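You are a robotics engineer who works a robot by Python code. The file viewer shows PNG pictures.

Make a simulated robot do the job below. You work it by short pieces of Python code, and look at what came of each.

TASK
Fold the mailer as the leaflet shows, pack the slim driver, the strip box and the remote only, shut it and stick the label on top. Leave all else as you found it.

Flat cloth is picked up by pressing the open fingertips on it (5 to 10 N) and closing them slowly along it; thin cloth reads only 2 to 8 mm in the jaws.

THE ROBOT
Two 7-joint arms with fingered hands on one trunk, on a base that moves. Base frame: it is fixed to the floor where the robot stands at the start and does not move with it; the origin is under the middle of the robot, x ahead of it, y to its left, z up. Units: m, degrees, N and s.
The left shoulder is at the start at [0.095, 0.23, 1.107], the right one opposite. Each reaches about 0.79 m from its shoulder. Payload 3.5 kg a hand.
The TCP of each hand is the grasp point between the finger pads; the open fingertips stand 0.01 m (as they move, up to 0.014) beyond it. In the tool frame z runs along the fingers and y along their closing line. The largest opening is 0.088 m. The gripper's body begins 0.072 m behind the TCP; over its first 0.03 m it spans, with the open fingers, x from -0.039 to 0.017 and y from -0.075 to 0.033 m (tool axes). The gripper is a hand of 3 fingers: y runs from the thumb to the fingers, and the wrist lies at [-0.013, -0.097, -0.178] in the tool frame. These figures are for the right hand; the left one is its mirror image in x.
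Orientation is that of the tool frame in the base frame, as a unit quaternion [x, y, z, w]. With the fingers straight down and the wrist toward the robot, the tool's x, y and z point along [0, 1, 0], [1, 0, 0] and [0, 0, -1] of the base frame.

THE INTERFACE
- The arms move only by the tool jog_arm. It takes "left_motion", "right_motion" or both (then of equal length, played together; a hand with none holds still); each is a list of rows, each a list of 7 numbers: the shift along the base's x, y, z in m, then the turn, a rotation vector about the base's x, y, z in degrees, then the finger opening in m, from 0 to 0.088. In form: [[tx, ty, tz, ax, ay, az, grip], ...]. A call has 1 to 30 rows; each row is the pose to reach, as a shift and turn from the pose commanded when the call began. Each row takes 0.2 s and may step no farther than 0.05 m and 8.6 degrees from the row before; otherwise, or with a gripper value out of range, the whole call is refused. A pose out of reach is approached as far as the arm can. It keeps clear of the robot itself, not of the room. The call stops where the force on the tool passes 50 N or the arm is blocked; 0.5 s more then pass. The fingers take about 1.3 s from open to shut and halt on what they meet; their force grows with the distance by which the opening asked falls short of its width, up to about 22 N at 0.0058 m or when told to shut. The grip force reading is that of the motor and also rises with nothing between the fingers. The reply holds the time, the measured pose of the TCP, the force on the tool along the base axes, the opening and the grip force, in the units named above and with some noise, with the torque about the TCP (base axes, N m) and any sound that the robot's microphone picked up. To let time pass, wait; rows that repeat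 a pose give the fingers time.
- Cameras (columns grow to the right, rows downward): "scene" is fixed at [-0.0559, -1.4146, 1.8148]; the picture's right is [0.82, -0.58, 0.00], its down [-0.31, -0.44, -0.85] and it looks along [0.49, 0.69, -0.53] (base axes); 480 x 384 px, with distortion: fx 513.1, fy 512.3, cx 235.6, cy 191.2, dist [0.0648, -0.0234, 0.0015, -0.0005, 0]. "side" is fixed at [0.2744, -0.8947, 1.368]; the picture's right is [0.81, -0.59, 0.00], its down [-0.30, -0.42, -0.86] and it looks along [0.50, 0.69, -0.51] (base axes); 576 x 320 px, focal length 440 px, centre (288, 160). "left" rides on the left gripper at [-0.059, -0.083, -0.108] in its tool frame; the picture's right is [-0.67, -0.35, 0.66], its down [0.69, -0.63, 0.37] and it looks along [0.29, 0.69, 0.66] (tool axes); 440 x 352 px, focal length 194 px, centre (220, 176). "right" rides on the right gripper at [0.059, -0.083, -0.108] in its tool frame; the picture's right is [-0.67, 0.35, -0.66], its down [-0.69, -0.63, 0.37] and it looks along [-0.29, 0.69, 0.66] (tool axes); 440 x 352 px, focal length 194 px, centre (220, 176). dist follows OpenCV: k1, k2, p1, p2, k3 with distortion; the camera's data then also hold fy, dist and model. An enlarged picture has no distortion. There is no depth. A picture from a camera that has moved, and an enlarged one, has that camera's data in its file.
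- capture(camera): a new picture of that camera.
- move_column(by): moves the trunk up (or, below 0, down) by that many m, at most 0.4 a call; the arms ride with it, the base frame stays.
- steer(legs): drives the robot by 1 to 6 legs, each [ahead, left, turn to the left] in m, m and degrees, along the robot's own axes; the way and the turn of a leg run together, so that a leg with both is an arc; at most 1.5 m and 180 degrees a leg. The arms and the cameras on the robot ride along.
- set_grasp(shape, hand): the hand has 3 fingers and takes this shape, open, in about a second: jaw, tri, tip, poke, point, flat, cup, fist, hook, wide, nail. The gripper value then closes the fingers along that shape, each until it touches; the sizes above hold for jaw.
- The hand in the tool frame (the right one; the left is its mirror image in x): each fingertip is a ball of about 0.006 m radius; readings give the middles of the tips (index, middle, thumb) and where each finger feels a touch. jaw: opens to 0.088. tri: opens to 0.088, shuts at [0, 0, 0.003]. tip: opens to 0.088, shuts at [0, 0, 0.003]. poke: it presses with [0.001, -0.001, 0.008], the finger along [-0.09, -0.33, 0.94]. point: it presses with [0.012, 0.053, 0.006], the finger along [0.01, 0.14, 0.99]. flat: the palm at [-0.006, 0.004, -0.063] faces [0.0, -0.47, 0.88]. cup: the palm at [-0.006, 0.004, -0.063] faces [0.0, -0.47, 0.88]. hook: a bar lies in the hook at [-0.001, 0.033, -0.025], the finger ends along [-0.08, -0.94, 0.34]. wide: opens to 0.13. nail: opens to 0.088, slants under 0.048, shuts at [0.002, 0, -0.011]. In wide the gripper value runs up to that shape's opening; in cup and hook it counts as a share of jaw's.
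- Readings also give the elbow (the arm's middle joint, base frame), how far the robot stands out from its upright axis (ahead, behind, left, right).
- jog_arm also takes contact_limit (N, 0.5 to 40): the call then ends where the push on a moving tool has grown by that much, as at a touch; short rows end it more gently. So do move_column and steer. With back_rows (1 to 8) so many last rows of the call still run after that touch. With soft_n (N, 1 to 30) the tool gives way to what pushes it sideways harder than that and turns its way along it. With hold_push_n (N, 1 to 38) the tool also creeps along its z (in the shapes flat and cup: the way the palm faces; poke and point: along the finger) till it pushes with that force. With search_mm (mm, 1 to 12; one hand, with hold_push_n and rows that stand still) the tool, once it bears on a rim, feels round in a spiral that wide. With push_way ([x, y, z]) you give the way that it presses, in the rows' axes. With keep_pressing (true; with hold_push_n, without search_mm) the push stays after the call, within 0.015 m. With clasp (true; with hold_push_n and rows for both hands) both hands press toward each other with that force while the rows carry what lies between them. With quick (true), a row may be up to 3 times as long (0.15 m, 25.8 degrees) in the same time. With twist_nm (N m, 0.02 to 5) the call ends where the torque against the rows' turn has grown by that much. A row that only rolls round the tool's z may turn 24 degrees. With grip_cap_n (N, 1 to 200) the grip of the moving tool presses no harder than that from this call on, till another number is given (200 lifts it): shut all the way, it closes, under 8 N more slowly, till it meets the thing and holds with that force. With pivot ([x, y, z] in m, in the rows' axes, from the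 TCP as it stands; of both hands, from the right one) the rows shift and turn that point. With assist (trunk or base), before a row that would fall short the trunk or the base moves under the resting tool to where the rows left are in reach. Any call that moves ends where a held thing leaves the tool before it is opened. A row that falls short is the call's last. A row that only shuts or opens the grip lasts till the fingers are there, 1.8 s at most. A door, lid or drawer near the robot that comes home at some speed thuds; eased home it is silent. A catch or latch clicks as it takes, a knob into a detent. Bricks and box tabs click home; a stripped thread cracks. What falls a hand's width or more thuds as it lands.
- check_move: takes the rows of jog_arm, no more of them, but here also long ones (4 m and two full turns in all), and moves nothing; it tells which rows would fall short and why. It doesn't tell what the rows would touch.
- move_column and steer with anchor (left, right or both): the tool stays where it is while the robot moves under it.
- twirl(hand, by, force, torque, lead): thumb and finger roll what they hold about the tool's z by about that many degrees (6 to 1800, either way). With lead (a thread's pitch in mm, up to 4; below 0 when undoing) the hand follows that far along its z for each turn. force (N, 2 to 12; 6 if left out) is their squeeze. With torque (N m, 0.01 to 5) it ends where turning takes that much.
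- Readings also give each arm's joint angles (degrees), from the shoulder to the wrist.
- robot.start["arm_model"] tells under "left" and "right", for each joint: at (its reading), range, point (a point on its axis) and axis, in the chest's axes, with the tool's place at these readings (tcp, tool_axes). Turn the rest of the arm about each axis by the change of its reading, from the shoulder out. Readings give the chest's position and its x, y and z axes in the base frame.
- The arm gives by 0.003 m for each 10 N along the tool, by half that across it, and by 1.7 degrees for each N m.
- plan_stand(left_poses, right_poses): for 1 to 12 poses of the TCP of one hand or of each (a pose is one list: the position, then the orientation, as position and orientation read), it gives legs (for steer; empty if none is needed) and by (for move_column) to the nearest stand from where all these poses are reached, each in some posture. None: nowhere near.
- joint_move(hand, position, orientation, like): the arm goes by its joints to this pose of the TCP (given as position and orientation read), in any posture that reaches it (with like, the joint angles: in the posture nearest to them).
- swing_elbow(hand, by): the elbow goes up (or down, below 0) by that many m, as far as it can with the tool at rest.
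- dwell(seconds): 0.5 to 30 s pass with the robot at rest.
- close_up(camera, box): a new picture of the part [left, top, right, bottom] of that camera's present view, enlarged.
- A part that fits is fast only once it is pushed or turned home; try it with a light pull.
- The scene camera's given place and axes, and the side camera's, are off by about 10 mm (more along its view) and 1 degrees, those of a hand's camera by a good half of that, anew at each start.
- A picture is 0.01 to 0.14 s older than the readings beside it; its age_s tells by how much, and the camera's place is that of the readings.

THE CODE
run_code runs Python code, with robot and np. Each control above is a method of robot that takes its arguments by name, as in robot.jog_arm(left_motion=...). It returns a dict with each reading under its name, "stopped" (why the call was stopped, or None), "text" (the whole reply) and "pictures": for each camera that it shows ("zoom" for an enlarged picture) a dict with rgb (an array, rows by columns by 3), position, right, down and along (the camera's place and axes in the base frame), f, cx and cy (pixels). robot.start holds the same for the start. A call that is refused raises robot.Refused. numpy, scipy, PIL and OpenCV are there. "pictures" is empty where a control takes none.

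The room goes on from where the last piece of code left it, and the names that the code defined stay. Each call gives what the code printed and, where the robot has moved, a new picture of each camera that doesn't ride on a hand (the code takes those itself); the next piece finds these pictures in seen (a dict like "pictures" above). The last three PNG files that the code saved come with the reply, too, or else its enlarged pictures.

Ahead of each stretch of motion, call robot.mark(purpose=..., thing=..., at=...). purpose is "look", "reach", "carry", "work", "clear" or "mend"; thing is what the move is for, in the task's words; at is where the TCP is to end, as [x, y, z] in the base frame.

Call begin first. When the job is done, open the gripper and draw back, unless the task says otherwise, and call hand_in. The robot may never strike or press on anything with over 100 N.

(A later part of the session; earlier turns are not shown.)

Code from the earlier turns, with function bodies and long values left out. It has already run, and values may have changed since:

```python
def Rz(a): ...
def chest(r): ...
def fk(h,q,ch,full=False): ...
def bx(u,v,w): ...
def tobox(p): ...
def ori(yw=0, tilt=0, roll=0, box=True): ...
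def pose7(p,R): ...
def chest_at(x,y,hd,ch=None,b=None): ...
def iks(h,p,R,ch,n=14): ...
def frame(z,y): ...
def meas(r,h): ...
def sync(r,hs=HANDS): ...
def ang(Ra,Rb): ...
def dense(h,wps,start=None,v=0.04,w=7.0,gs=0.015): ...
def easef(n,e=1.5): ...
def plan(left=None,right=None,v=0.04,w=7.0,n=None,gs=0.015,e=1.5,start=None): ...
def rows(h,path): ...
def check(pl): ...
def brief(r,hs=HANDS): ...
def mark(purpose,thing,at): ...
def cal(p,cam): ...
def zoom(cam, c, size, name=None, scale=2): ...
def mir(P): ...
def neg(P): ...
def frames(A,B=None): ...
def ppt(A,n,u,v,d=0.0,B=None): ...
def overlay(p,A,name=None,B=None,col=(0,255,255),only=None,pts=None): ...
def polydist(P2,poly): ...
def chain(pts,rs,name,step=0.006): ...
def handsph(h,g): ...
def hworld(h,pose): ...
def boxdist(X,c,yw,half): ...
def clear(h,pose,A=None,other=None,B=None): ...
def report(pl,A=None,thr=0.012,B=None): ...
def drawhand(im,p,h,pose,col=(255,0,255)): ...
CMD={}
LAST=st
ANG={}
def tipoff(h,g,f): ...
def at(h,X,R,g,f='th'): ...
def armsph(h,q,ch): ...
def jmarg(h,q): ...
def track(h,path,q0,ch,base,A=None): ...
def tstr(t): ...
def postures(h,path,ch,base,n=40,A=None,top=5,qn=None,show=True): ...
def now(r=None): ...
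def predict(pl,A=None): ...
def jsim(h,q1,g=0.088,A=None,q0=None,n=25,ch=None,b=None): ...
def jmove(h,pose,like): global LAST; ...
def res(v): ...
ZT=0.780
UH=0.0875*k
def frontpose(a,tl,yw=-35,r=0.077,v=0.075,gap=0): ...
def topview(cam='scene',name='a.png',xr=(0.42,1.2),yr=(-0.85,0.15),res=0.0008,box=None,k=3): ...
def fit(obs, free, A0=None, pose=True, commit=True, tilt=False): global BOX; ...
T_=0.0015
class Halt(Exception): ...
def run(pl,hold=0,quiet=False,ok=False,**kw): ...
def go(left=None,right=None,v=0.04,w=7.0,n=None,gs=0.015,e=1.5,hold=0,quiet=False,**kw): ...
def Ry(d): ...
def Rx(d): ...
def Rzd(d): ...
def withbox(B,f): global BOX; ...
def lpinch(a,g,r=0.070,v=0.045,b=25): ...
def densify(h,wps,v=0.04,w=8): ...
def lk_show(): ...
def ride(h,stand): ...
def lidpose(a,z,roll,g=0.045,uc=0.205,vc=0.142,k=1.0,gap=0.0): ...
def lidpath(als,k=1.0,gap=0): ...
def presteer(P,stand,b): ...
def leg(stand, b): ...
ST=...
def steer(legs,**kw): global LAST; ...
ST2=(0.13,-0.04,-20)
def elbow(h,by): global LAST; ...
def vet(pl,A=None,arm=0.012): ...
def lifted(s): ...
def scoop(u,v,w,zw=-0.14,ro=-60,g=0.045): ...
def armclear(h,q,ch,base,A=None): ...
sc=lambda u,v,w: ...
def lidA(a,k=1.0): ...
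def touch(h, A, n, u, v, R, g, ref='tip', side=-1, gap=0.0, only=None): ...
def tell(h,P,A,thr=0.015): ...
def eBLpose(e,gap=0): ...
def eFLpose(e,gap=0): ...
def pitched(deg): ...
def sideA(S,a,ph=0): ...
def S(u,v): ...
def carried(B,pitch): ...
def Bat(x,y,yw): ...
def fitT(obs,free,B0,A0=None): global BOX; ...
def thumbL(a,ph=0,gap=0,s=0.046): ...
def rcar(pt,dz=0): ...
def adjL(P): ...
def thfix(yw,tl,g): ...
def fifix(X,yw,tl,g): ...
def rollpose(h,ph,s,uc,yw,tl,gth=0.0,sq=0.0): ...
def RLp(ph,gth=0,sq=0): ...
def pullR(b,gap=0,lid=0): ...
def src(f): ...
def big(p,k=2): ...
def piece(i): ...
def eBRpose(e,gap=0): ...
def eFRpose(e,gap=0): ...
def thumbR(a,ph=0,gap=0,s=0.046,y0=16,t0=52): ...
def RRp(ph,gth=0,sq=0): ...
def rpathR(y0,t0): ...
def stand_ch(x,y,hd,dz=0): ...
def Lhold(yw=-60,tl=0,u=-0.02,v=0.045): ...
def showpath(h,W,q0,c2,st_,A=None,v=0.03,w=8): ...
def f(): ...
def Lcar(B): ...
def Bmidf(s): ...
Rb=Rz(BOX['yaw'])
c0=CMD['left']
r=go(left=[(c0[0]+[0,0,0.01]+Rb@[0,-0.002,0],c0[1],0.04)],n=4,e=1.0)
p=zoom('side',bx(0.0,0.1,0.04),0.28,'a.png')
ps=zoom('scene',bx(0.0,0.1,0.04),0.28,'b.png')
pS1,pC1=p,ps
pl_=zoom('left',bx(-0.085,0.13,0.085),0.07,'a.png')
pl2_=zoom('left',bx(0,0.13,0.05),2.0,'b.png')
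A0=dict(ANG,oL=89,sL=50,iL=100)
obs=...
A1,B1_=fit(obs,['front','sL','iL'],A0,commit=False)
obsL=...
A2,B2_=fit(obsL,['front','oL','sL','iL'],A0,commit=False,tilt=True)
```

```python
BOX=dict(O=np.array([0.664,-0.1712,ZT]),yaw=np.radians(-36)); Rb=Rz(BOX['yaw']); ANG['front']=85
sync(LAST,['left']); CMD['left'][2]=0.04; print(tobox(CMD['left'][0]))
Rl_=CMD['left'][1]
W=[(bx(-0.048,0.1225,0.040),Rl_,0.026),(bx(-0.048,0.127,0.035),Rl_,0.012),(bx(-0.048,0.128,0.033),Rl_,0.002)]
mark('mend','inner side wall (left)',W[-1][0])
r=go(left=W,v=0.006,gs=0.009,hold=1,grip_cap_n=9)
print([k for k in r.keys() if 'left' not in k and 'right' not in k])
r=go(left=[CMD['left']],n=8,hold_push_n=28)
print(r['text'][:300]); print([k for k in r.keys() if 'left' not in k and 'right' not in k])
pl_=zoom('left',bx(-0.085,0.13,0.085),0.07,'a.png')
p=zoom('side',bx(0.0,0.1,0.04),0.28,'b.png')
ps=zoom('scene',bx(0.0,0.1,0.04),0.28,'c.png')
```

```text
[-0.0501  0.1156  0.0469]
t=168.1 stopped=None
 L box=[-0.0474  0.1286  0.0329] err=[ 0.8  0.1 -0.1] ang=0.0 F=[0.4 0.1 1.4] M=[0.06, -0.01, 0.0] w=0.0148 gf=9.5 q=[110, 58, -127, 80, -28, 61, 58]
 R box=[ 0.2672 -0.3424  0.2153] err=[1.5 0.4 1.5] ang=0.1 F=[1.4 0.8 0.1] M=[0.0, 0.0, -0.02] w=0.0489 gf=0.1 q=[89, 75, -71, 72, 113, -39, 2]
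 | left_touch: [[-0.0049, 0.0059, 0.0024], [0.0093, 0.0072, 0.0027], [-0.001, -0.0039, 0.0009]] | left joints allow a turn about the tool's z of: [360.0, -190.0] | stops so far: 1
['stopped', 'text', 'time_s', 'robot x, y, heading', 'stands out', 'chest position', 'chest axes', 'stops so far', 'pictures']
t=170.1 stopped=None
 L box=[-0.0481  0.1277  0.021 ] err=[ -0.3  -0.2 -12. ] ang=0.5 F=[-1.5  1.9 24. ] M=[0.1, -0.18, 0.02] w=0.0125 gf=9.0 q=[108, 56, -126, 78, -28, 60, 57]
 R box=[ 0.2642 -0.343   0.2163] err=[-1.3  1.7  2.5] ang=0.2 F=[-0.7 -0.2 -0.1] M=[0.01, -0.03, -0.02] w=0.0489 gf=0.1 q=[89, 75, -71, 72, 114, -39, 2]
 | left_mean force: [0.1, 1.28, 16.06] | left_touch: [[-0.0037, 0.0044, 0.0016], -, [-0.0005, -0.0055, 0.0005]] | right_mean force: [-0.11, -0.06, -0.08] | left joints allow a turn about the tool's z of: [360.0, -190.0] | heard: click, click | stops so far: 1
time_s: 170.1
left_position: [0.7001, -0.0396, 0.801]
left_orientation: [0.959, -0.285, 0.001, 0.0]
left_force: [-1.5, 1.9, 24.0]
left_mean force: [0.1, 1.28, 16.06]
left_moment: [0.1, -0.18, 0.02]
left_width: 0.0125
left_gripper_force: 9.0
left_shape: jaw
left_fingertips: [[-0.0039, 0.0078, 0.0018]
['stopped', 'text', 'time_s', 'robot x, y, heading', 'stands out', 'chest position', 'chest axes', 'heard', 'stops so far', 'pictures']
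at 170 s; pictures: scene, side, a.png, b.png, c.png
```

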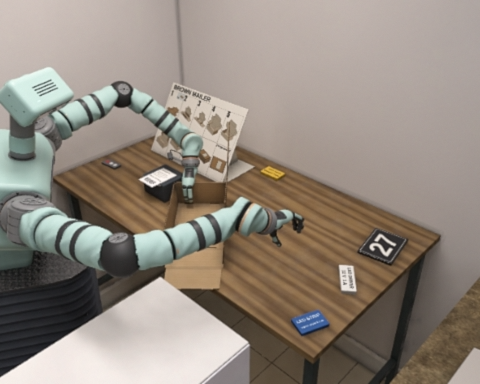

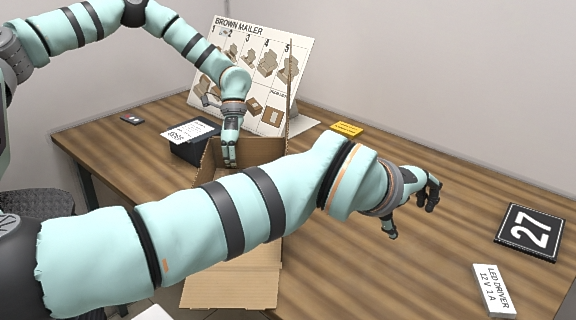

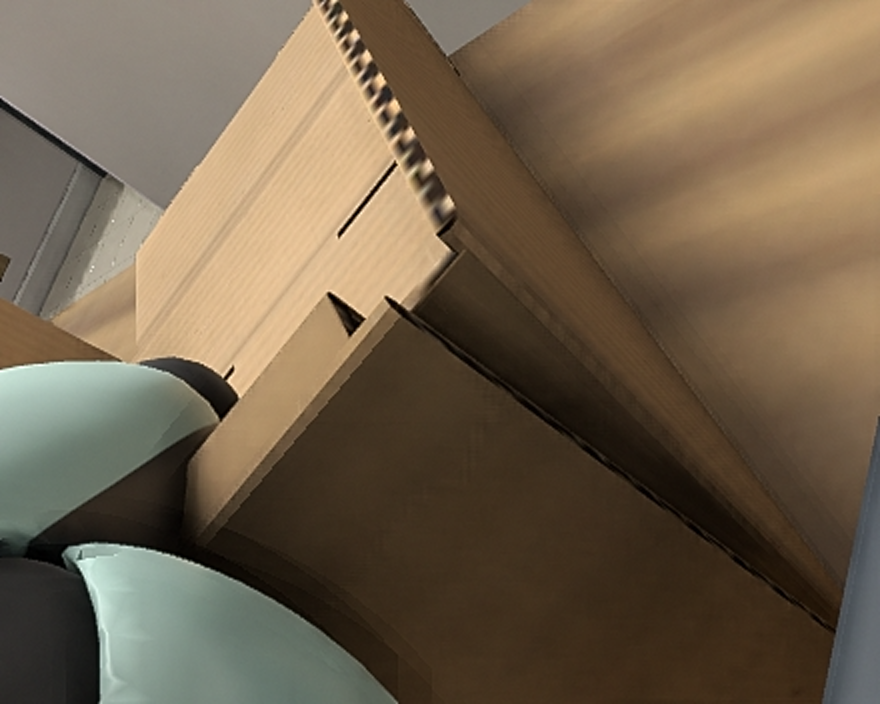

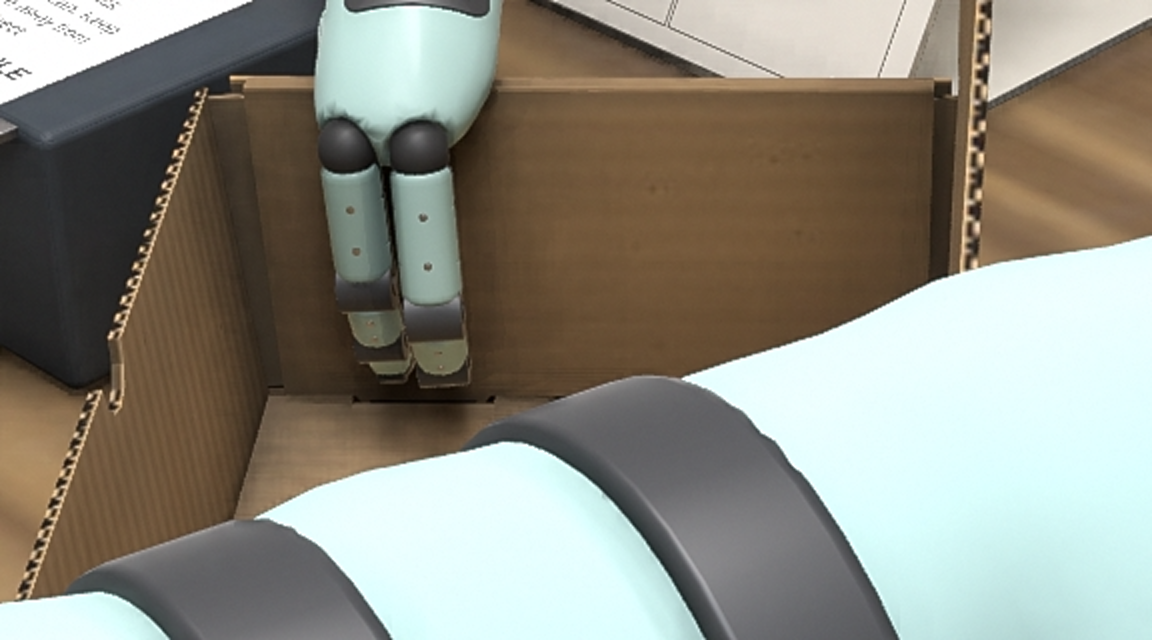

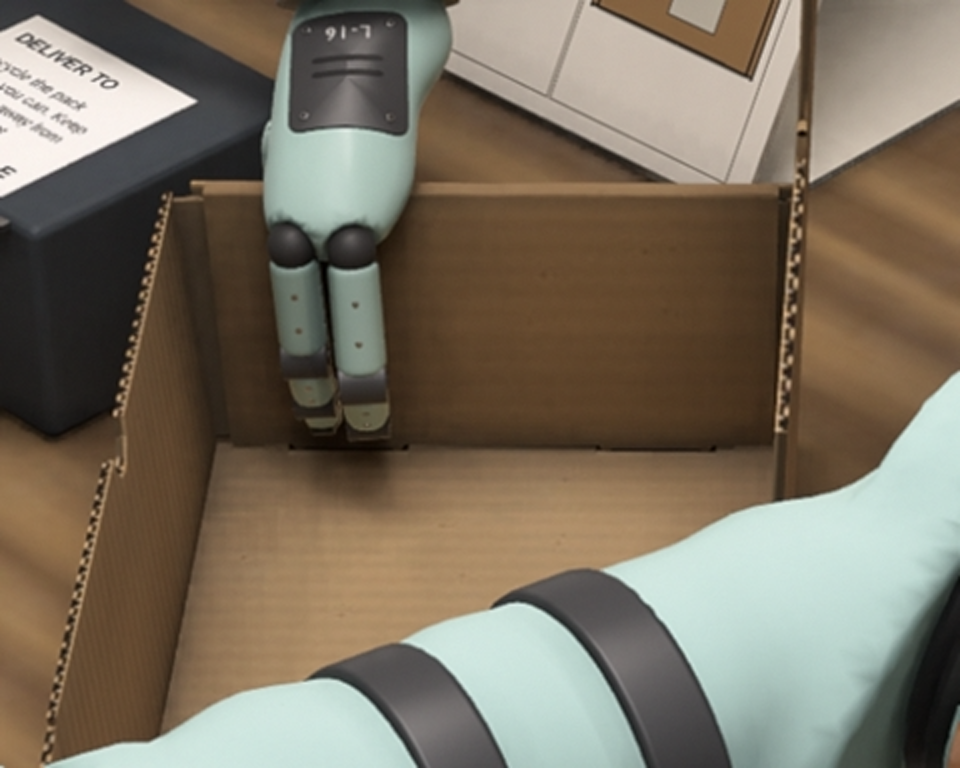

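```python
print(ST, ST2)
BOX=dict(O=np.array([0.664,-0.1722,ZT]),yaw=np.radians(-36)); Rb=Rz(BOX['yaw'])
ch,b=now()
def Lhold(yw=-30,tl=0,u=0.0,v=0.05): return (bx(u,v,0.012),ori(yw,tl),0.05)
for st_ in [(0.04,-0.01,-20),(0.05,0.0,-24),(0.05,0.015,-25),(0.03,0.0,-20)]:
  for dz in (0.10,0.14):
    c2=stand_ch(*st_,dz)
    W=rpathR(25,47); p,R=fk('right',LAST['right_joint angles'],c2)
    t=track('right',densify('right',[(p,R,0.04),(bx(0.074,-0.23,0.11),W[0][1],0.05)]+W[:9],0.04,10),LAST['right_joint angles'],c2,np.array(st_))
    t2=track('right',densify('right',W[8:],0.04,10),t['Q'][-1],c2,np.array(st_))
    p,R=fk('left',LAST['left_joint angles'],c2)
    tl=track('left',densify('left',[(p,R,0.04),Lhold()],0.06,15),LAST['left_joint angles'],c2,np.array(st_))
    print(st_,dz,'\n    R '+tstr(t)+'\n    R '+tstr(t2)+'\n    L '+tstr(tl))
```

```text
(0.13, -0.06, -18) (0.13, -0.04, -20)
(0.04, -0.01, -20) 0.1 
    R err 0.000 jm 25 jump 17 cabinet 12 q0 [89, 75, -71, 72, 114, -39, 2] qN [91, 40, -107, 78, 21, 7, 65]
    R err 0.000 jm 3 jump 21 cabinet 8 q0 [91, 40, -107, 78, 21, 7, 65] qN [109, 29, -139, 77, 32, 19, 64]
    L err 0.000 jm 15 jump 8 printer 69 q0 [108, 56, -126, 78, -28, 60, 57] qN [98, 29, -132, 54, 1, 16, 110]
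(0.04, -0.01, -20) 0.14 
    R err 0.000 jm 31 jump 20 cabinet 23 q0 [89, 75, -71, 72, 114, -39, 2] qN [85, 36, -105, 71, 19, 9, 62]
    R err 0.000 jm 5 jump 40 cabinet 37 chest 21 column -17 q0 [85, 36, -105, 71, 19, 9, 62] qN [47, 14, -20, 70, -154, 84, 108]
    L err 0.000 jm 18 jump 8 printer 71 q0 [108, 56, -126, 78, -28, 60, 57] qN [91, 25, -129, 44, 0, 19, 106]
(0.05, 0.0, -24) 0.1 
    R err 0.000 jm 27 jump 18 cabinet 17 q0 [89, 75, -71, 72, 114, -39, 2] qN [93, 35, -109, 75, 21, 10, 64]
    R err 0.000 jm 3 jump 24 cabinet 16 chest 78 column 70 q0 [93, 35, -109, 75, 21, 10, 64] qN [110, 25, -139, 74, 31, 22, 65]
    L err 0.000 jm 15 jump 7 printer 70 q0 [108, 56, -126, 78, -28, 60, 57] qN [99, 35, -132, 64, 4, 9, 110]
(0.05, 0.0, -24) 0.14 
    R err 0.000 jm 33 jump 28 cabinet 26 q0 [89, 75, -71, 72, 114, -39, 2] qN [88, 31, -108, 68, 20, 12, 61]
    R err 0.000 jm 8 jump 24 cabinet 42 chest 37 column -4 q0 [88, 31, -108, 68, 20, 12, 61] qN [102, 24, -134, 67, 19, 21, 71]
    L err 0.000 jm 18 jump 7 printer 71 q0 [108, 56, -126, 78, -28, 60, 57] qN [92, 32, -129, 55, 4, 11, 106]
(0.05, 0.015, -25) 0.1 
    R err 0.000 jm 28 jump 31 cabinet 26 q0 [89, 75, -71, 72, 114, -39, 2] qN [94, 35, -111, 73, 21, 14, 64]
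    R err 0.000 jm 5 jump 31 cabinet 29 column 52 q0 [94, 35, -111, 73, 21, 14, 64] qN [109, 25, -138, 71, 24, 24, 69]
    L err 0.000 jm 15 jump 7 printer 70 q0 [108, 56, -126, 78, -28, 60, 57] qN [99, 34, -132, 63, 4, 9, 111]
(0.05, 0.015, -25) 0.14 
    R err 0.000 jm 34 jump 38 cabinet 32 q0 [89, 75, -71, 72, 114, -39, 2] qN [89, 31, -110, 66, 21, 16, 59]
    R err 0.000 jm 8 jump 19 cabinet 53 chest 50 column 16 q0 [89, 31, -110, 66, 21, 16, 59] qN [101, 24, -135, 65, 17, 24, 71]
    L err 0.000 jm 17 jump 7 printer 71 q0 [108, 56, -126, 78, -28, 60, 57] qN [92, 31, -130, 54, 4, 11, 108]
(0.03, 0.0, -20) 0.1 
    R err 0.000 jm 27 jump 19 cabinet 20 q0 [89, 75, -71, 72, 114, -39, 2] qN [92, 39, -109, 74, 21, 11, 65]
    R err 0.000 jm 3 jump 23 cabinet 16 q0 [92, 39, -109, 74, 21, 11, 65] qN [108, 29, -139, 73, 28, 22, 67]
    L err 0.000 jm 15 jump 8 printer 67 q0 [108, 56, -126, 78, -28, 60, 57] qN [97, 26, -132, 47, -1, 21, 111]
(0.03, 0.0, -20) 0.14 
    R err 0.000 jm 33 jump 24 cabinet 30 q0 [89, 75, -71, 72, 114, -39, 2] qN [86, 35, -107, 67, 20, 13, 61]
    R err 0.000 jm 7 jump 25 cabinet 42 chest 34 column -2 q0 [86, 35, -107, 67, 20, 13, 61] qN [101, 28, -134, 67, 19, 22, 71]
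    L err 0.000 jm 17 jump 10 printer 70 q0 [108, 56, -126, 78, -28, 60, 57] qN [89, 21, -130, 35, -2, 25, 107]
at 170 s; pictures: none, as the robot has not moved
```

```python
sync(LAST,['left']); c0=CMD['left']; c0[2]=0.002
mark('clear','mailer left side wall',c0[0]+[0,0,0.15])
r=go(left=[(c0[0]+[0,0,0.008],c0[1],0.02),(c0[0]+[0,0,0.022],c0[1],0.042)],n=3,e=1.0,grip_cap_n=200)
assert r['left_gripper_force']<2
r=robot.move_column(by=0.13); LAST=r; print(brief(r)); sync(r); print(r['chest position'],r['trunk travel left (down, up)'])
assert not r['stopped'] and tobox(r['left_position'])[2]>0.14
ST3=(0.04,0.015,-24)
mark('reach','mailer right back ear',eBRpose(0)[0][0])
r=steer([leg(ST3,now()[1])])
p=zoom('side',bx(0.0,-0.05,0.1),0.75); overlay(p,ANG,'a.png')
ps=zoom('scene',bx(0.0,-0.05,0.1),0.7); overlay(ps,ANG,'b.png')
pl_=zoom('left',bx(0,0.13,0.05),2.0); overlay(pl_,ANG,'c.png')
```

```text
t=171.2 stopped=None
 L box=[-0.0489  0.1301  0.0307] err=[  0.8   1.4 -12.3] ang=0.5 F=[ 0.4 -0.2 -0.1] M=[0.01, -0.03, 0.0] w=0.033 gf=0.1 q=[110, 58, -127, 80, -28, 60, 58]
 R box=[ 0.2653 -0.3407  0.2177] err=[1.  1.9 3.9] ang=0.1 F=[-0.2  0.4 -0.6] M=[-0.01, -0.02, 0.0] w=0.0489 gf=0.0 q=[89, 75, -71, 72, 113, -39, 2]
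 | left joints allow a turn about the tool's z of: [360.0, -190.0] | stops so far: 1
t=173.5 stopped=None
 L box=[-0.0472  0.1303  0.1602] err=[  2.3   0.6 117.2] ang=0.8 F=[-0.7 -0.5  0.3] M=[0.01, 0.01, -0.02] w=0.0412 gf=0.1 q=[88, 50, -106, 60, -47, 75, 60]
 R box=[ 0.266  -0.3413  0.3437] err=[  1.2   1.  129.9] ang=0.2 F=[0.8 0.8 0.3] M=[0.02, 0.06, -0.01] w=0.049 gf=0.1 q=[70, 53, -36, 52, 99, -58, -4]
 | stops so far: 1
[0.1186, -0.0385, 1.2194] [-0.295, 0.16]
t=175.3 stopped=None
 L box=[-0.1298  0.0974  0.1625] err=[-86.2  21.9   2.3] ang=3.5 F=[ 0.5 -0.3 -0.2] M=[0.0, 0.08, 0.01] w=0.0412 gf=0.0 q=[88, 50, -106, 60, -47, 75, 60]
 R box=[ 0.1543 -0.3932  0.3466] err=[-120.9   23.7    2.9] ang=3.3 F=[-0.2 -0.6  0.6] M=[0.01, 0.0, 0.01] w=0.049 gf=0.0 q=[70, 53, -36, 52, 99, -58, -4]
 | stops so far: 1
  base [0.0382, 0.0143, -23.7] elbows [0.4853, 0.224, 1.2415] [0.1418, -0.4804, 1.1992] chest [0.0334, 0.0176, 1.2196] out [0.763, 0.254, 0.445, 0.483]
at 175 s; pictures: scene, side, a.png, b.png, c.png
```

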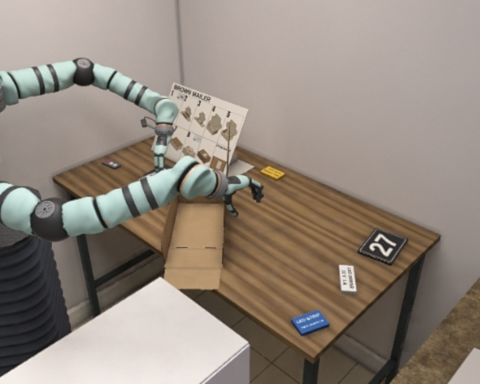

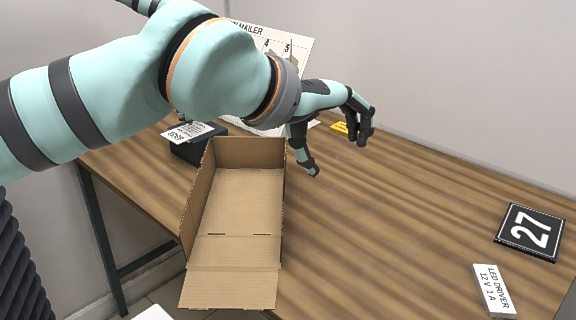

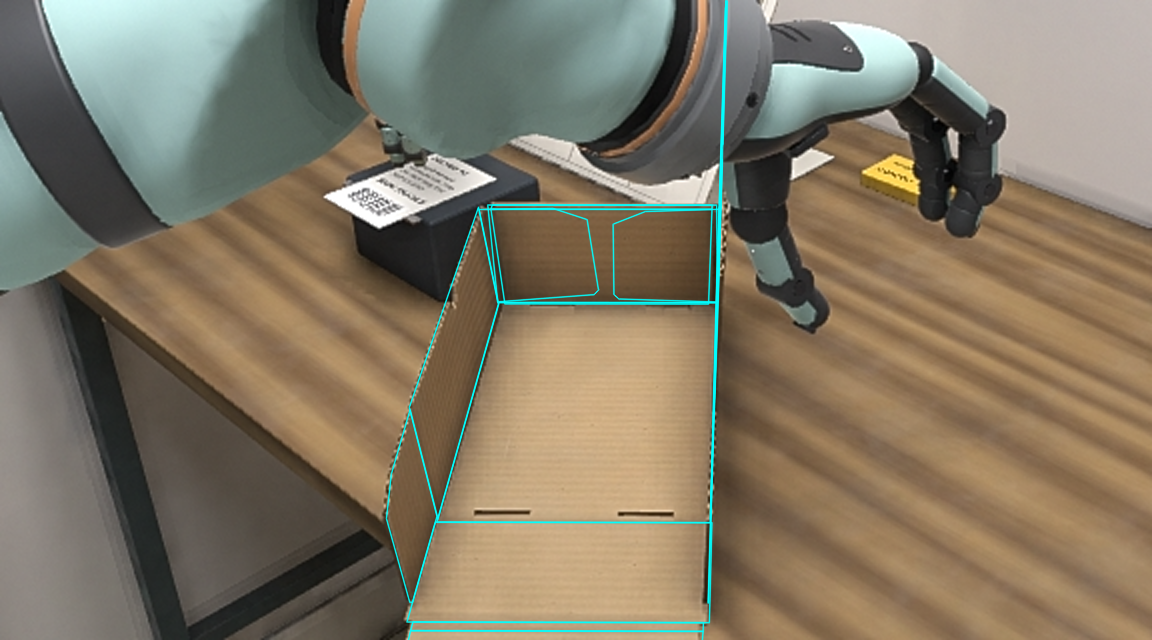

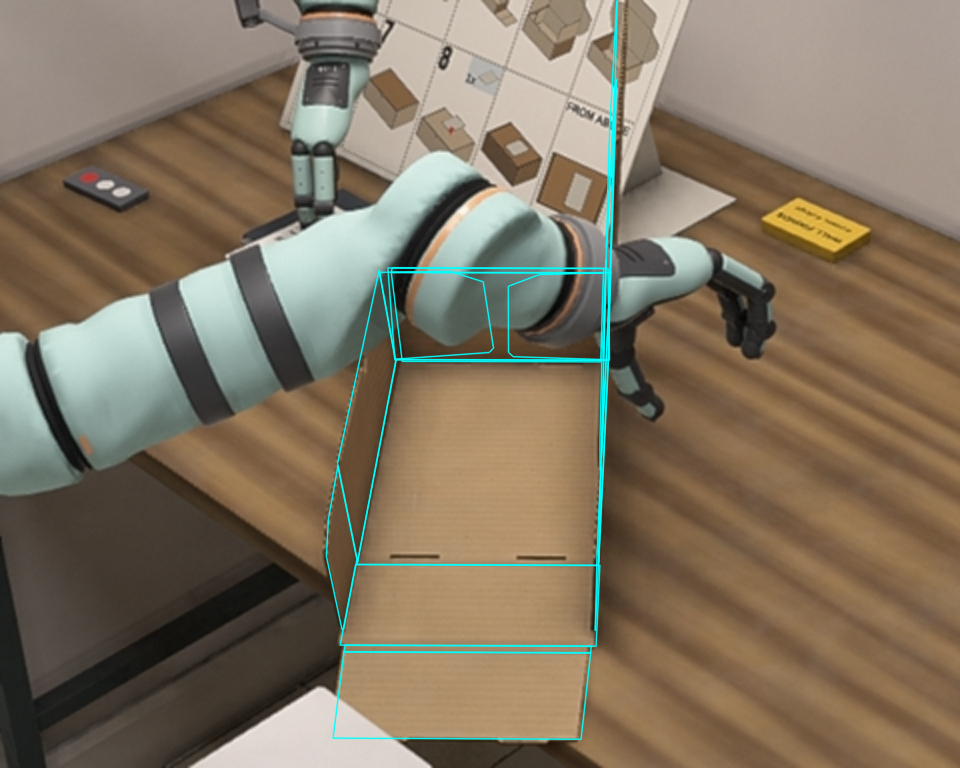

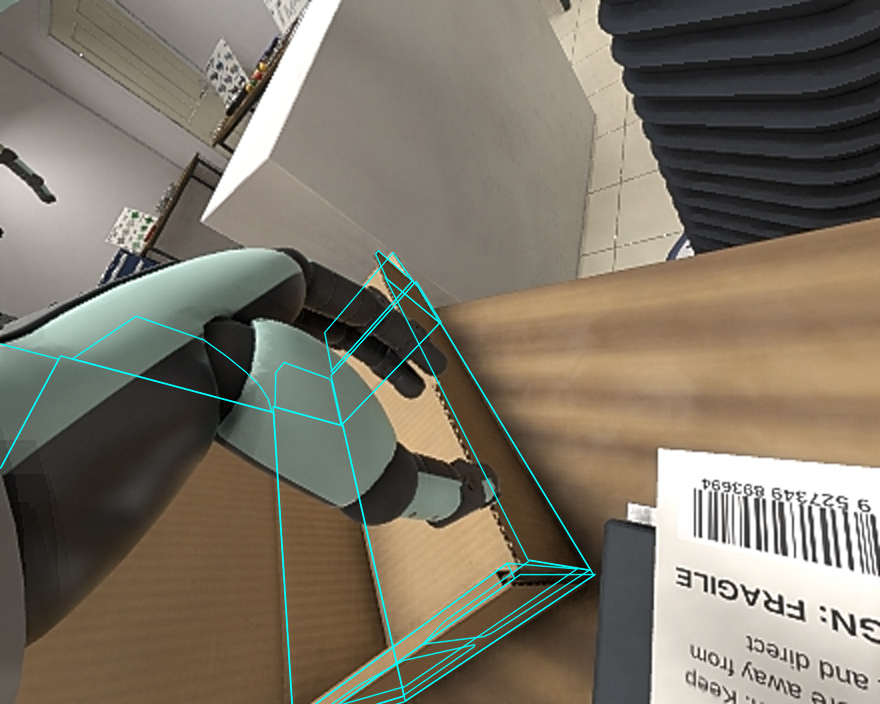

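```python
ANG.update(front=85,back=87.5,lid=0,sL=88,iL=92); ch,b=now()
for yw,tl,u,v in [(-30,0,0.0,0.05),(-10,8,-0.015,0.055),(-20,12,-0.01,0.055),(0,12,-0.01,0.06),(-40,10,-0.02,0.05)]:
    LH=(bx(u,v,0.012+0.03*np.sin(np.radians(tl))),ori(yw,tl),0.04)
    t=track('left',densify('left',[tuple(CMD['left']),LH],0.04,10),LAST['left_joint angles'],ch,b,ANG)
    cs={}
    for P,A in [eFRpose(0),eFRpose(60),eFRpose(129),eBRpose(128),thumbR(90,50),thumbR(90,92),(RRp(100),sideA('R',90,100)),(RRp(130),sideA('R',90,130))]:
        for k,(d,n) in clear('left',LH,A,P).items():
            if d<cs.get(k,(9,))[0]: cs[k]=(d,n)
    print((yw,tl,u,v),tstr(t),{k:(round(d*1000),str(n)) for k,(d,n) in cs.items() if d<0.04})
P0,_=eBRpose(0,gap=0.006)
W=[tuple(CMD['right']),(bx(0.085,-0.27,0.16),P0[1],0.05),(bx(0.074,-0.225,0.09),P0[1],0.05),(bx(0.073,-0.205,0.06),P0[1],0.05),P0]+rpathR(25,47)
q=showpath('right',W,LAST['right_joint angles'],ch,b)
```

```text
(-30, 0, 0.0, 0.05) err 0.017 jm 3 jump 20 printer 63 mailer 20 q0 [88, 49, -106, 59, -47, 75, 59] qN [70, 18, -95, 20, -50, 35, 119] {'table': (3, 'mi'), 'base': (0, 'mi'), 'front': (18, 'cam'), 'back': (38, 'mi'), 'eFL': (15, 'flange'), 'oL': (16, 'flange'), 'sL': (12, 'flange'), 'iL': (12, 'flange')}
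(-10, 8, -0.015, 0.055) err 0.000 jm 15 jump 10 printer 48 mailer 6 q0 [88, 49, -106, 59, -47, 75, 59] qN [82, 24, -132, 48, -9, -5, 147] {'table': (4, 'th'), 'base': (1, 'th'), 'front': (-1, 'flange'), 'eFL': (19, 'flange'), 'oL': (19, 'flange'), 'sL': (14, 'flange'), 'iL': (14, 'flange')}
(-20, 12, -0.01, 0.055) err 0.000 jm 41 jump 8 printer 39 mailer 2 q0 [88, 49, -106, 59, -47, 75, 59] qN [72, 28, -106, 44, -20, 6, 121] {'table': (4, 'th'), 'base': (1, 'th'), 'front': (-7, 'flange'), 'eFL': (6, 'flange'), 'oL': (8, 'flange'), 'sL': (2, 'flange'), 'iL': (2, 'flange')}
(0, 12, -0.01, 0.06) err 0.000 jm 10 jump 12 printer 47 mailer 2 q0 [88, 49, -106, 59, -47, 75, 59] qN [84, 22, -137, 52, 10, -18, 147] {'table': (4, 'th'), 'base': (1, 'th'), 'front': (-2, 'flange'), 'eFL': (22, 'flange'), 'eBL': (37, 'palm'), 'oL': (24, 'flange'), 'sL': (19, 'flange'), 'iL': (19, 'flange')}
(-40, 10, -0.02, 0.05) err 0.000 jm 19 jump 9 printer 39 mailer 5 q0 [88, 49, -106, 59, -47, 75, 59] qN [68, 21, -94, 21, -28, 40, 87] {'table': (4, 'th'), 'base': (1, 'th'), 'front': (-1, 'flange'), 'eFL': (0, 'flange'), 'oL': (-1, 'flange'), 'sL': (-2, 'flange'), 'iL': (-2, 'flange')}
0 [ 0.085 -0.27   0.16 ] [57, 39, -41, 52, 100, -47, 38] err 0.000 jm 48 jump 7  el [ 0.16 -0.44  1.1 ]
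1 [ 0.074 -0.225  0.09 ] [56, 28, -42, 40, 98, -39, 28] err 0.000 jm 38 jump 4 cabinet 37 el [ 0.18 -0.4   1.08]
2 [ 0.073 -0.205  0.06 ] [59, 20, -37, 25, 103, -38, 14] err 0.000 jm 23 jump 9 cabinet 37 el [ 0.21 -0.36  1.08]
3 [ 0.073 -0.195  0.045] [63, 14, -33, 11, 109, -37, 0] err 0.004 jm 9 jump 9 cabinet 43 el [ 0.23 -0.33  1.09]
4 [ 0.067 -0.195  0.045] [60, 16, -38, 19, 108, -36, 7] err 0.004 jm 9 jump 8 cabinet 50 el [ 0.22 -0.34  1.08]
5 [ 0.022 -0.183  0.045] [51, 31, -58, 56, 68, -23, 62] err 0.000 jm 17 jump 24 cabinet 46 el [ 0.16 -0.4   1.05]
6 [-0.004 -0.143  0.045] [44, 24, -48, 64, 37, -31, 84] err 0.000 jm 47 jump 14 cabinet 57 el [ 0.15 -0.37  1.02]
7 [ 0.003 -0.1    0.043] [46, 15, -44, 56, 24, -32, 89] err 0.000 jm 38 jump 6  el [ 0.17 -0.33  1.01]
8 [-0.05  -0.2    0.115] [44, 47, -60, 96, 16, -29, 64] err 0.000 jm 38 jump 7  el [ 0.09 -0.46  1.07]
9 [-0.081 -0.184  0.057] [33, 30, -52, 95, 8, -59, 78] err 0.000 jm 47 jump 10  el [ 0.08 -0.39  0.99]
10 [-0.039 -0.165  0.059] [54, 39, -71, 79, 27, -22, 55] err 0.000 jm 49 jump 13  el [ 0.14 -0.43  1.08]
11 [-0.024 -0.119  0.062] [82, 25, -120, 52, 35, 26, 52] err 0.000 jm 27 jump 18  el [ 0.24 -0.37  1.16]
12 [-0.034 -0.079  0.061] [83, 15, -127, 39, 30, 36, 58] err 0.000 jm 20 jump 7  el [ 0.26 -0.32  1.15]
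13 [-0.1  -0.24  0.08] [13, 34, -32, 103, 13, -25, 34] err 0.000 jm 20 jump 24  el [-0.02 -0.39  0.97]
14 [-0.052 -0.269 -0.009] [9, 7, -9, 72, -17, 11, 18] err 0.000 jm 30 jump 10 column 33 el [ 0.01 -0.26  0.92]
15 [-0.048 -0.268  0.049] [7, 12, -13, 87, -11, -5, 26] err 0.000 jm 30 jump 7 column 33 el [-0.01 -0.28  0.92]
16 [-0.048 -0.241  0.105] [14, 26, -25, 95, 2, -15, 33] err 0.000 jm 35 jump 7 column 57 el [ 0.   -0.36  0.95]
17 [-0.049 -0.189  0.145] [32, 40, -42, 95, 18, -14, 37] err 0.000 jm 48 jump 8  el [ 0.05 -0.43  1.02]
18 [-0.056 -0.109  0.16 ] [82, 42, -101, 78, 37, 15, 44] err 0.000 jm 46 jump 17  el [ 0.2  -0.43  1.2 ]
19 [-0.049 -0.073  0.146] [89, 32, -111, 69, 38, 15, 52] err 0.000 jm 36 jump 5  el [ 0.24 -0.39  1.21]
20 [-0.042 -0.054  0.112] [91, 21, -123, 56, 38, 21, 61] err 0.000 jm 24 jump 7  el [ 0.27 -0.34  1.21]
21 [-0.048 -0.101  0.095] [98, 11, -144, 43, 9, 44, 84] err 0.000 jm 3 jump 13  el [ 0.28 -0.29  1.22]
22 [-0.048 -0.112  0.061] [91, 13, -140, 41, 10, 42, 78] err 0.000 jm 3 jump 3  el [ 0.28 -0.31  1.19]
23 [-0.047 -0.129  0.036] [87, 13, -139, 38, 10, 43, 75] err 0.000 jm 7 jump 2  el [ 0.27 -0.31  1.17]
at 175 s; pictures: none, as the robot has not moved
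```

```python
A90=dict(ANG,front=88)
for v in (0.045,0.06,0.075):
    LH=(ppt(A90,'front',-UH-0.069,v),ori(0,3),0.0)
    Wl=[(bx(-0.105,v+0.01,0.15),ori(-30,2),0.035),(LH[0]+Rb@[-0.003,0,0.046],LH[1],0.03),(LH[0]+Rb@[-0.003,0,0],LH[1],0.026)]
    t=track('left',densify('left',[tuple(CMD['left'])]+Wl,0.04,10),LAST['left_joint angles'],ch,b,ANG)
    cs={}
    for P,A in [eFRpose(0),eFRpose(60),eFRpose(129),eBRpose(128),thumbR(60,8,y0=25,t0=47),thumbR(90,8),thumbR(90,50),thumbR(90,92),(RRp(100),sideA('R',90,100)),(RRp(130),sideA('R',90,130))]:
        for k,(d,n) in clear('left',LH,A,P).items():
            if d<cs.get(k,(9,))[0]: cs[k]=(d,n)
    print(v,tstr(t),{k:(round(d*1000),str(n)) for k,(d,n) in cs.items() if d<0.06})
pl=plan(left=Wl,right=W[1:5],v=0.035,w=7.5); print(len(pl['left'])); print(check(pl))
```

```text
0.045 err 0.000 jm 3 jump 22  q0 [88, 49, -106, 59, -47, 75, 59] qN [101, 31, -142, 86, 25, -27, 143] {'base': (58, 'th'), 'front': (-4, 'th'), 'other': (52, 'ix')}
0.06 err 0.000 jm 3 jump 21  q0 [88, 49, -106, 59, -47, 75, 59] qN [101, 33, -141, 85, 23, -26, 142] {'base': (58, 'th'), 'front': (-4, 'th'), 'eFL': (50, 'mi'), 'oL': (52, 'mi'), 'sL': (45, 'mi'), 'iL': (45, 'mi')}
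0.075 err 0.000 jm 3 jump 25  q0 [88, 49, -106, 59, -47, 75, 59] qN [100, 35, -141, 85, 21, -24, 141] {'printer': (56, 'th'), 'base': (58, 'th'), 'front': (-4, 'th'), 'eFL': (35, 'mi'), 'oL': (38, 'mi'), 'sL': (31, 'mi'), 'iL': (31, 'mi')}
14
every row is in reach
left fingertips at the last pose, as now bent (base frame): [[0.653, -0.079, 0.848], [0.661, -0.066, 0.848], [0.612, -0.042, 0.846]]
right fingertips at the last pose, as now bent (base frame): [[0.638, -0.386, 0.822], [0.632, -0.394, 0.813], [0.583, -0.357, 0.824]]
at 175 s; pictures: scene, side
```

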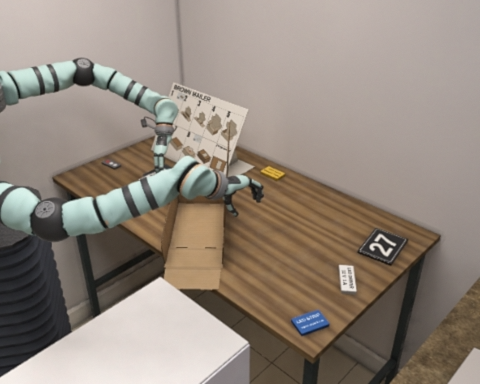

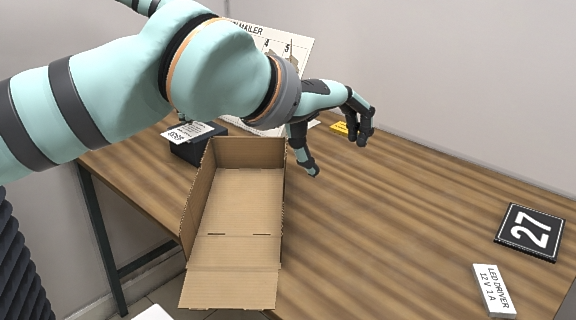

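```python
v=0.05; LH=(ppt(ANG,'front',-UH-0.068,v),ori(0,3),0.026)
Wl=[(bx(-0.108,v+0.012,0.15),ori(-32,2),0.036),(LH[0]+Rb@[-0.003,0,0.046],LH[1],0.03),LH]
pl=plan(left=Wl,right=W[1:5],v=0.035,w=7.5); vet(pl)
mark('reach','mailer front wall and right back ear',P0[0]); r=run(pl)
print(r['left_elbow'],r['right_elbow'],r['chest position'])
p=zoom('side',bx(0.0,-0.05,0.08),0.6); overlay(p,ANG,'a.png')
pr=zoom('right',bx(0.05,-0.1,0.04),2.0); overlay(pr,ANG,'b.png')
pl_=zoom('left',bx(0,0.0,0.05),2.0); overlay(pl_,ANG,'c.png')
```

```text
left 14 rows: front 11mm(ix,row13)
right 14 rows: eBR 6mm(ix,row12)
left err 0.000 jm 3 jump 20  q0 [88, 50, -106, 62, -45, 71, 65] qN [101, 31, -142, 86, 24, -26, 144]
right err 0.004 jm 9 jump 14 cabinet 37 mailer 80 q0 [70, 52, -36, 52, 99, -58, -1] qN [63, 14, -33, 11, 109, -37, 0]
every row is in reach
t=179.3 stopped=None
 L box=[-0.0938  0.0515  0.0654] err=[ 0.2  1.7 -3.8] ang=0.2 F=[ 0.5 -0.3  0.5] M=[0.0, 0.0, 0.01] w=0.0239 gf=0.0 q=[100, 33, -139, 87, 25, -28, 140]
 R box=[ 0.0736 -0.196   0.0432] err=[ 0.  -1.4 -1.6] ang=0.3 F=[-0.6 -0.2  0.6] M=[0.0, 0.0, 0.0] w=0.049 gf=0.1 q=[64, 13, -28, 9, 106, -38, -1]
 | left joints allow a turn about the tool's z of: [100.0, -120.0] | right joints allow a turn about the tool's z of: [0.0, 0.0] | stops so far: 1
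[0.4744, 0.1325, 1.2674] [0.2371, -0.3325, 1.0906] [0.0352, 0.0168, 1.2202]
at 179 s; pictures: scene, side, a.png, b.png, c.png
```

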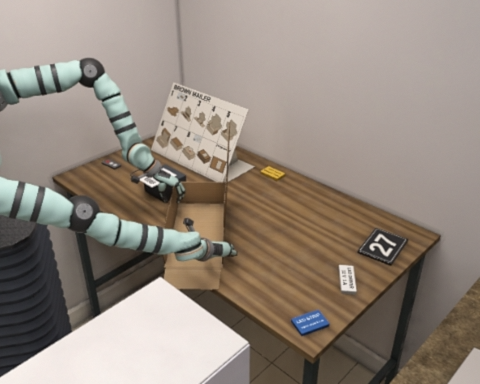

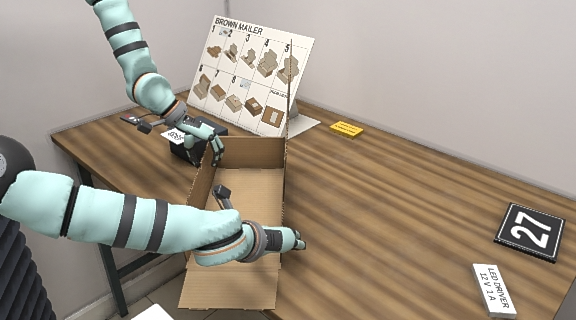

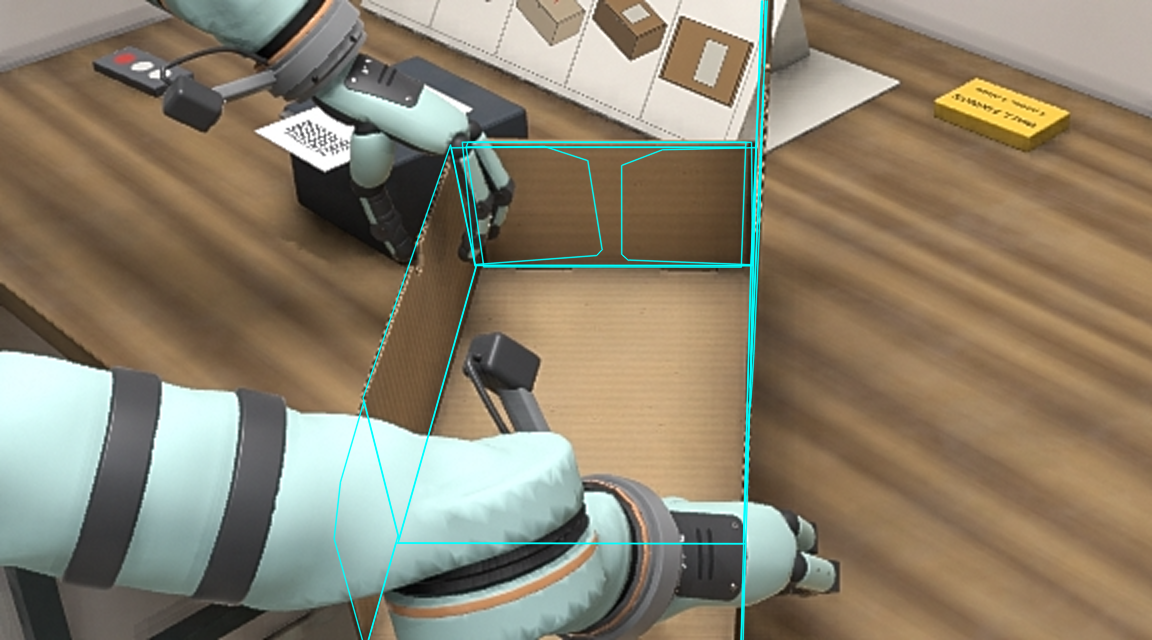

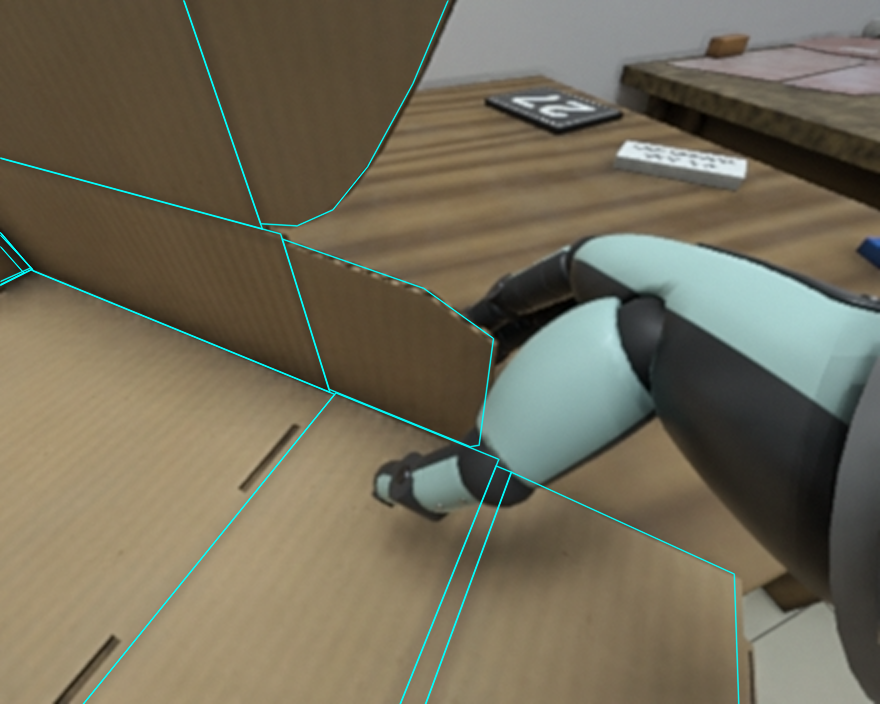

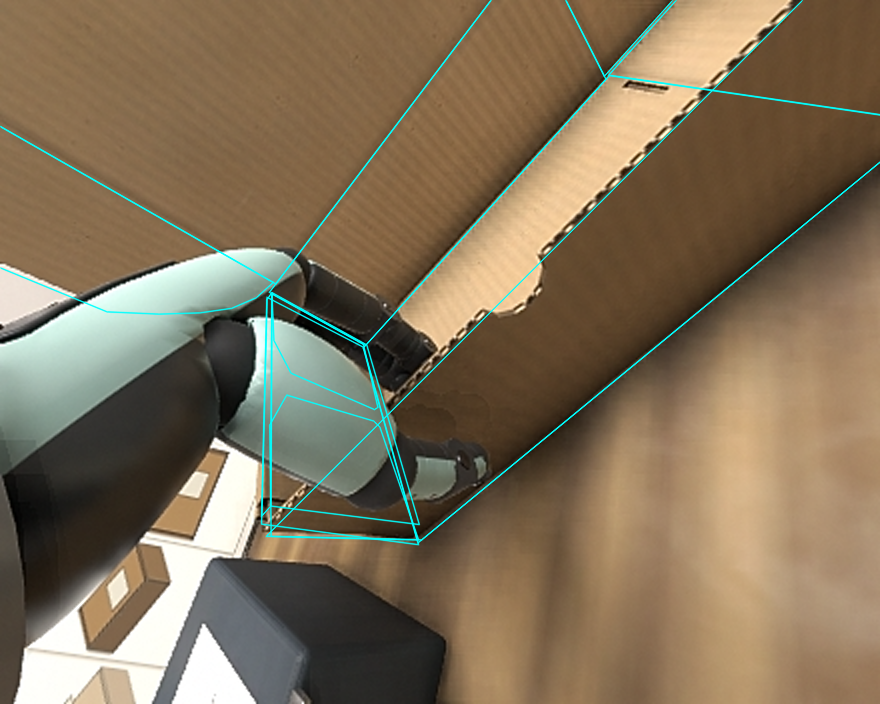

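```python
mark('work','mailer front wall',CMD['left'][0])
c0=CMD['left']
r=go(left=[(c0[0],c0[1],0.0)],n=2,e=1.0,grip_cap_n=20,quiet=True); print(r['left_width'],r['left_gripper_force'])
r=go(left=[(c0[0]+Rb@[0.004,0,0],c0[1],0.0)],n=6,hold_push_n=18,keep_pressing=True)
ANG['front']=88
es=list(range(8,129,12)); pl2=plan(right=[eBRpose(e)[0] for e in es],v=0.014,w=6)
vet(pl2,[dict(ANG,eBR=e) for e in np.linspace(3,128,len(pl2['right']))])
mark('work','mailer right back ear',pl2['right'][-1][0]); r=run(pl2)
print(r['right_elbow'],r['chest position'])
p=zoom('side',bx(0.0,-0.05,0.08),0.6); overlay(p,dict(ANG,eBR=128),'a.png')
pr=zoom('right',bx(0.05,-0.1,0.04),2.0); overlay(pr,dict(ANG,eBR=128),'b.png')
```

```text
0.0022 19.6
t=183.1 stopped=None
 L box=[-0.0885  0.0489  0.0631] err=[-0.3 -1.2 -6.1] ang=0.3 F=[-1.   1.6 17.7] M=[0.03, -0.01, 0.01] w=0.0023 gf=20.1 q=[99, 32, -139, 84, 26, -27, 139]
 R box=[ 0.0726 -0.1968  0.0461] err=[-1.2 -1.5  1.3] ang=0.2 F=[ 0.2  0.6 -0.5] M=[0.02, 0.01, 0.05] w=0.049 gf=0.0 q=[63, 13, -28, 10, 106, -38, -1]
 | left_still pressing with: 18 | left_touch: [[-0.0019, 0.0027, 0.0009], [0.0079, 0.0032, 0.0032], [0.0015, -0.001, 0.0011]] | left joints allow a turn about the tool's z of: [90.0, -110.0] | stops so far: 1
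right 12 rows: eFR 1mm(flange,row10), eBR -6mm(ix,row9)
right err 0.070 jm 3 jump 5 cabinet 57 table 66 chest 69 mailer 13 q0 [65, 12, -26, 5, 108, -38, -6] qN [64, -2, -9, 5, 76, -16, -4]
every row is in reach
t=186.8 stopped=None
 L box=[-0.0883  0.0487  0.0628] err=[-0.2  0.   5. ] ang=0.3 F=[-0.7  0.7 18.1] M=[0.08, -0.04, -0.03] w=0.0023 gf=19.6 q=[99, 32, -139, 84, 26, -27, 139]
 R box=[ 0.0046 -0.1026  0.042 ] err=[ 0.  -3.5 -1.3] ang=0.2 F=[-0.3 -0.3  0.5] M=[-0.02, 0.02, 0.01] w=0.0494 gf=0.1 q=[45, 13, -40, 56, 25, -32, 84]
 | left_still pressing with: 18 | left_touch: [[-0.0013, 0.0031, 0.0007], [0.0075, 0.0032, 0.0035], [0.0009, 0.0002, 0.0017]] | right_touch: [[0.0089, 0.0333, 0.0097], -, -] | right joints allow a turn about the tool's z of: [70.0, -50.0] | stops so far: 1
[0.1673, -0.326, 1.008] [0.031, 0.017, 1.2195]
at 187 s; pictures: scene, side, a.png, b.png
```

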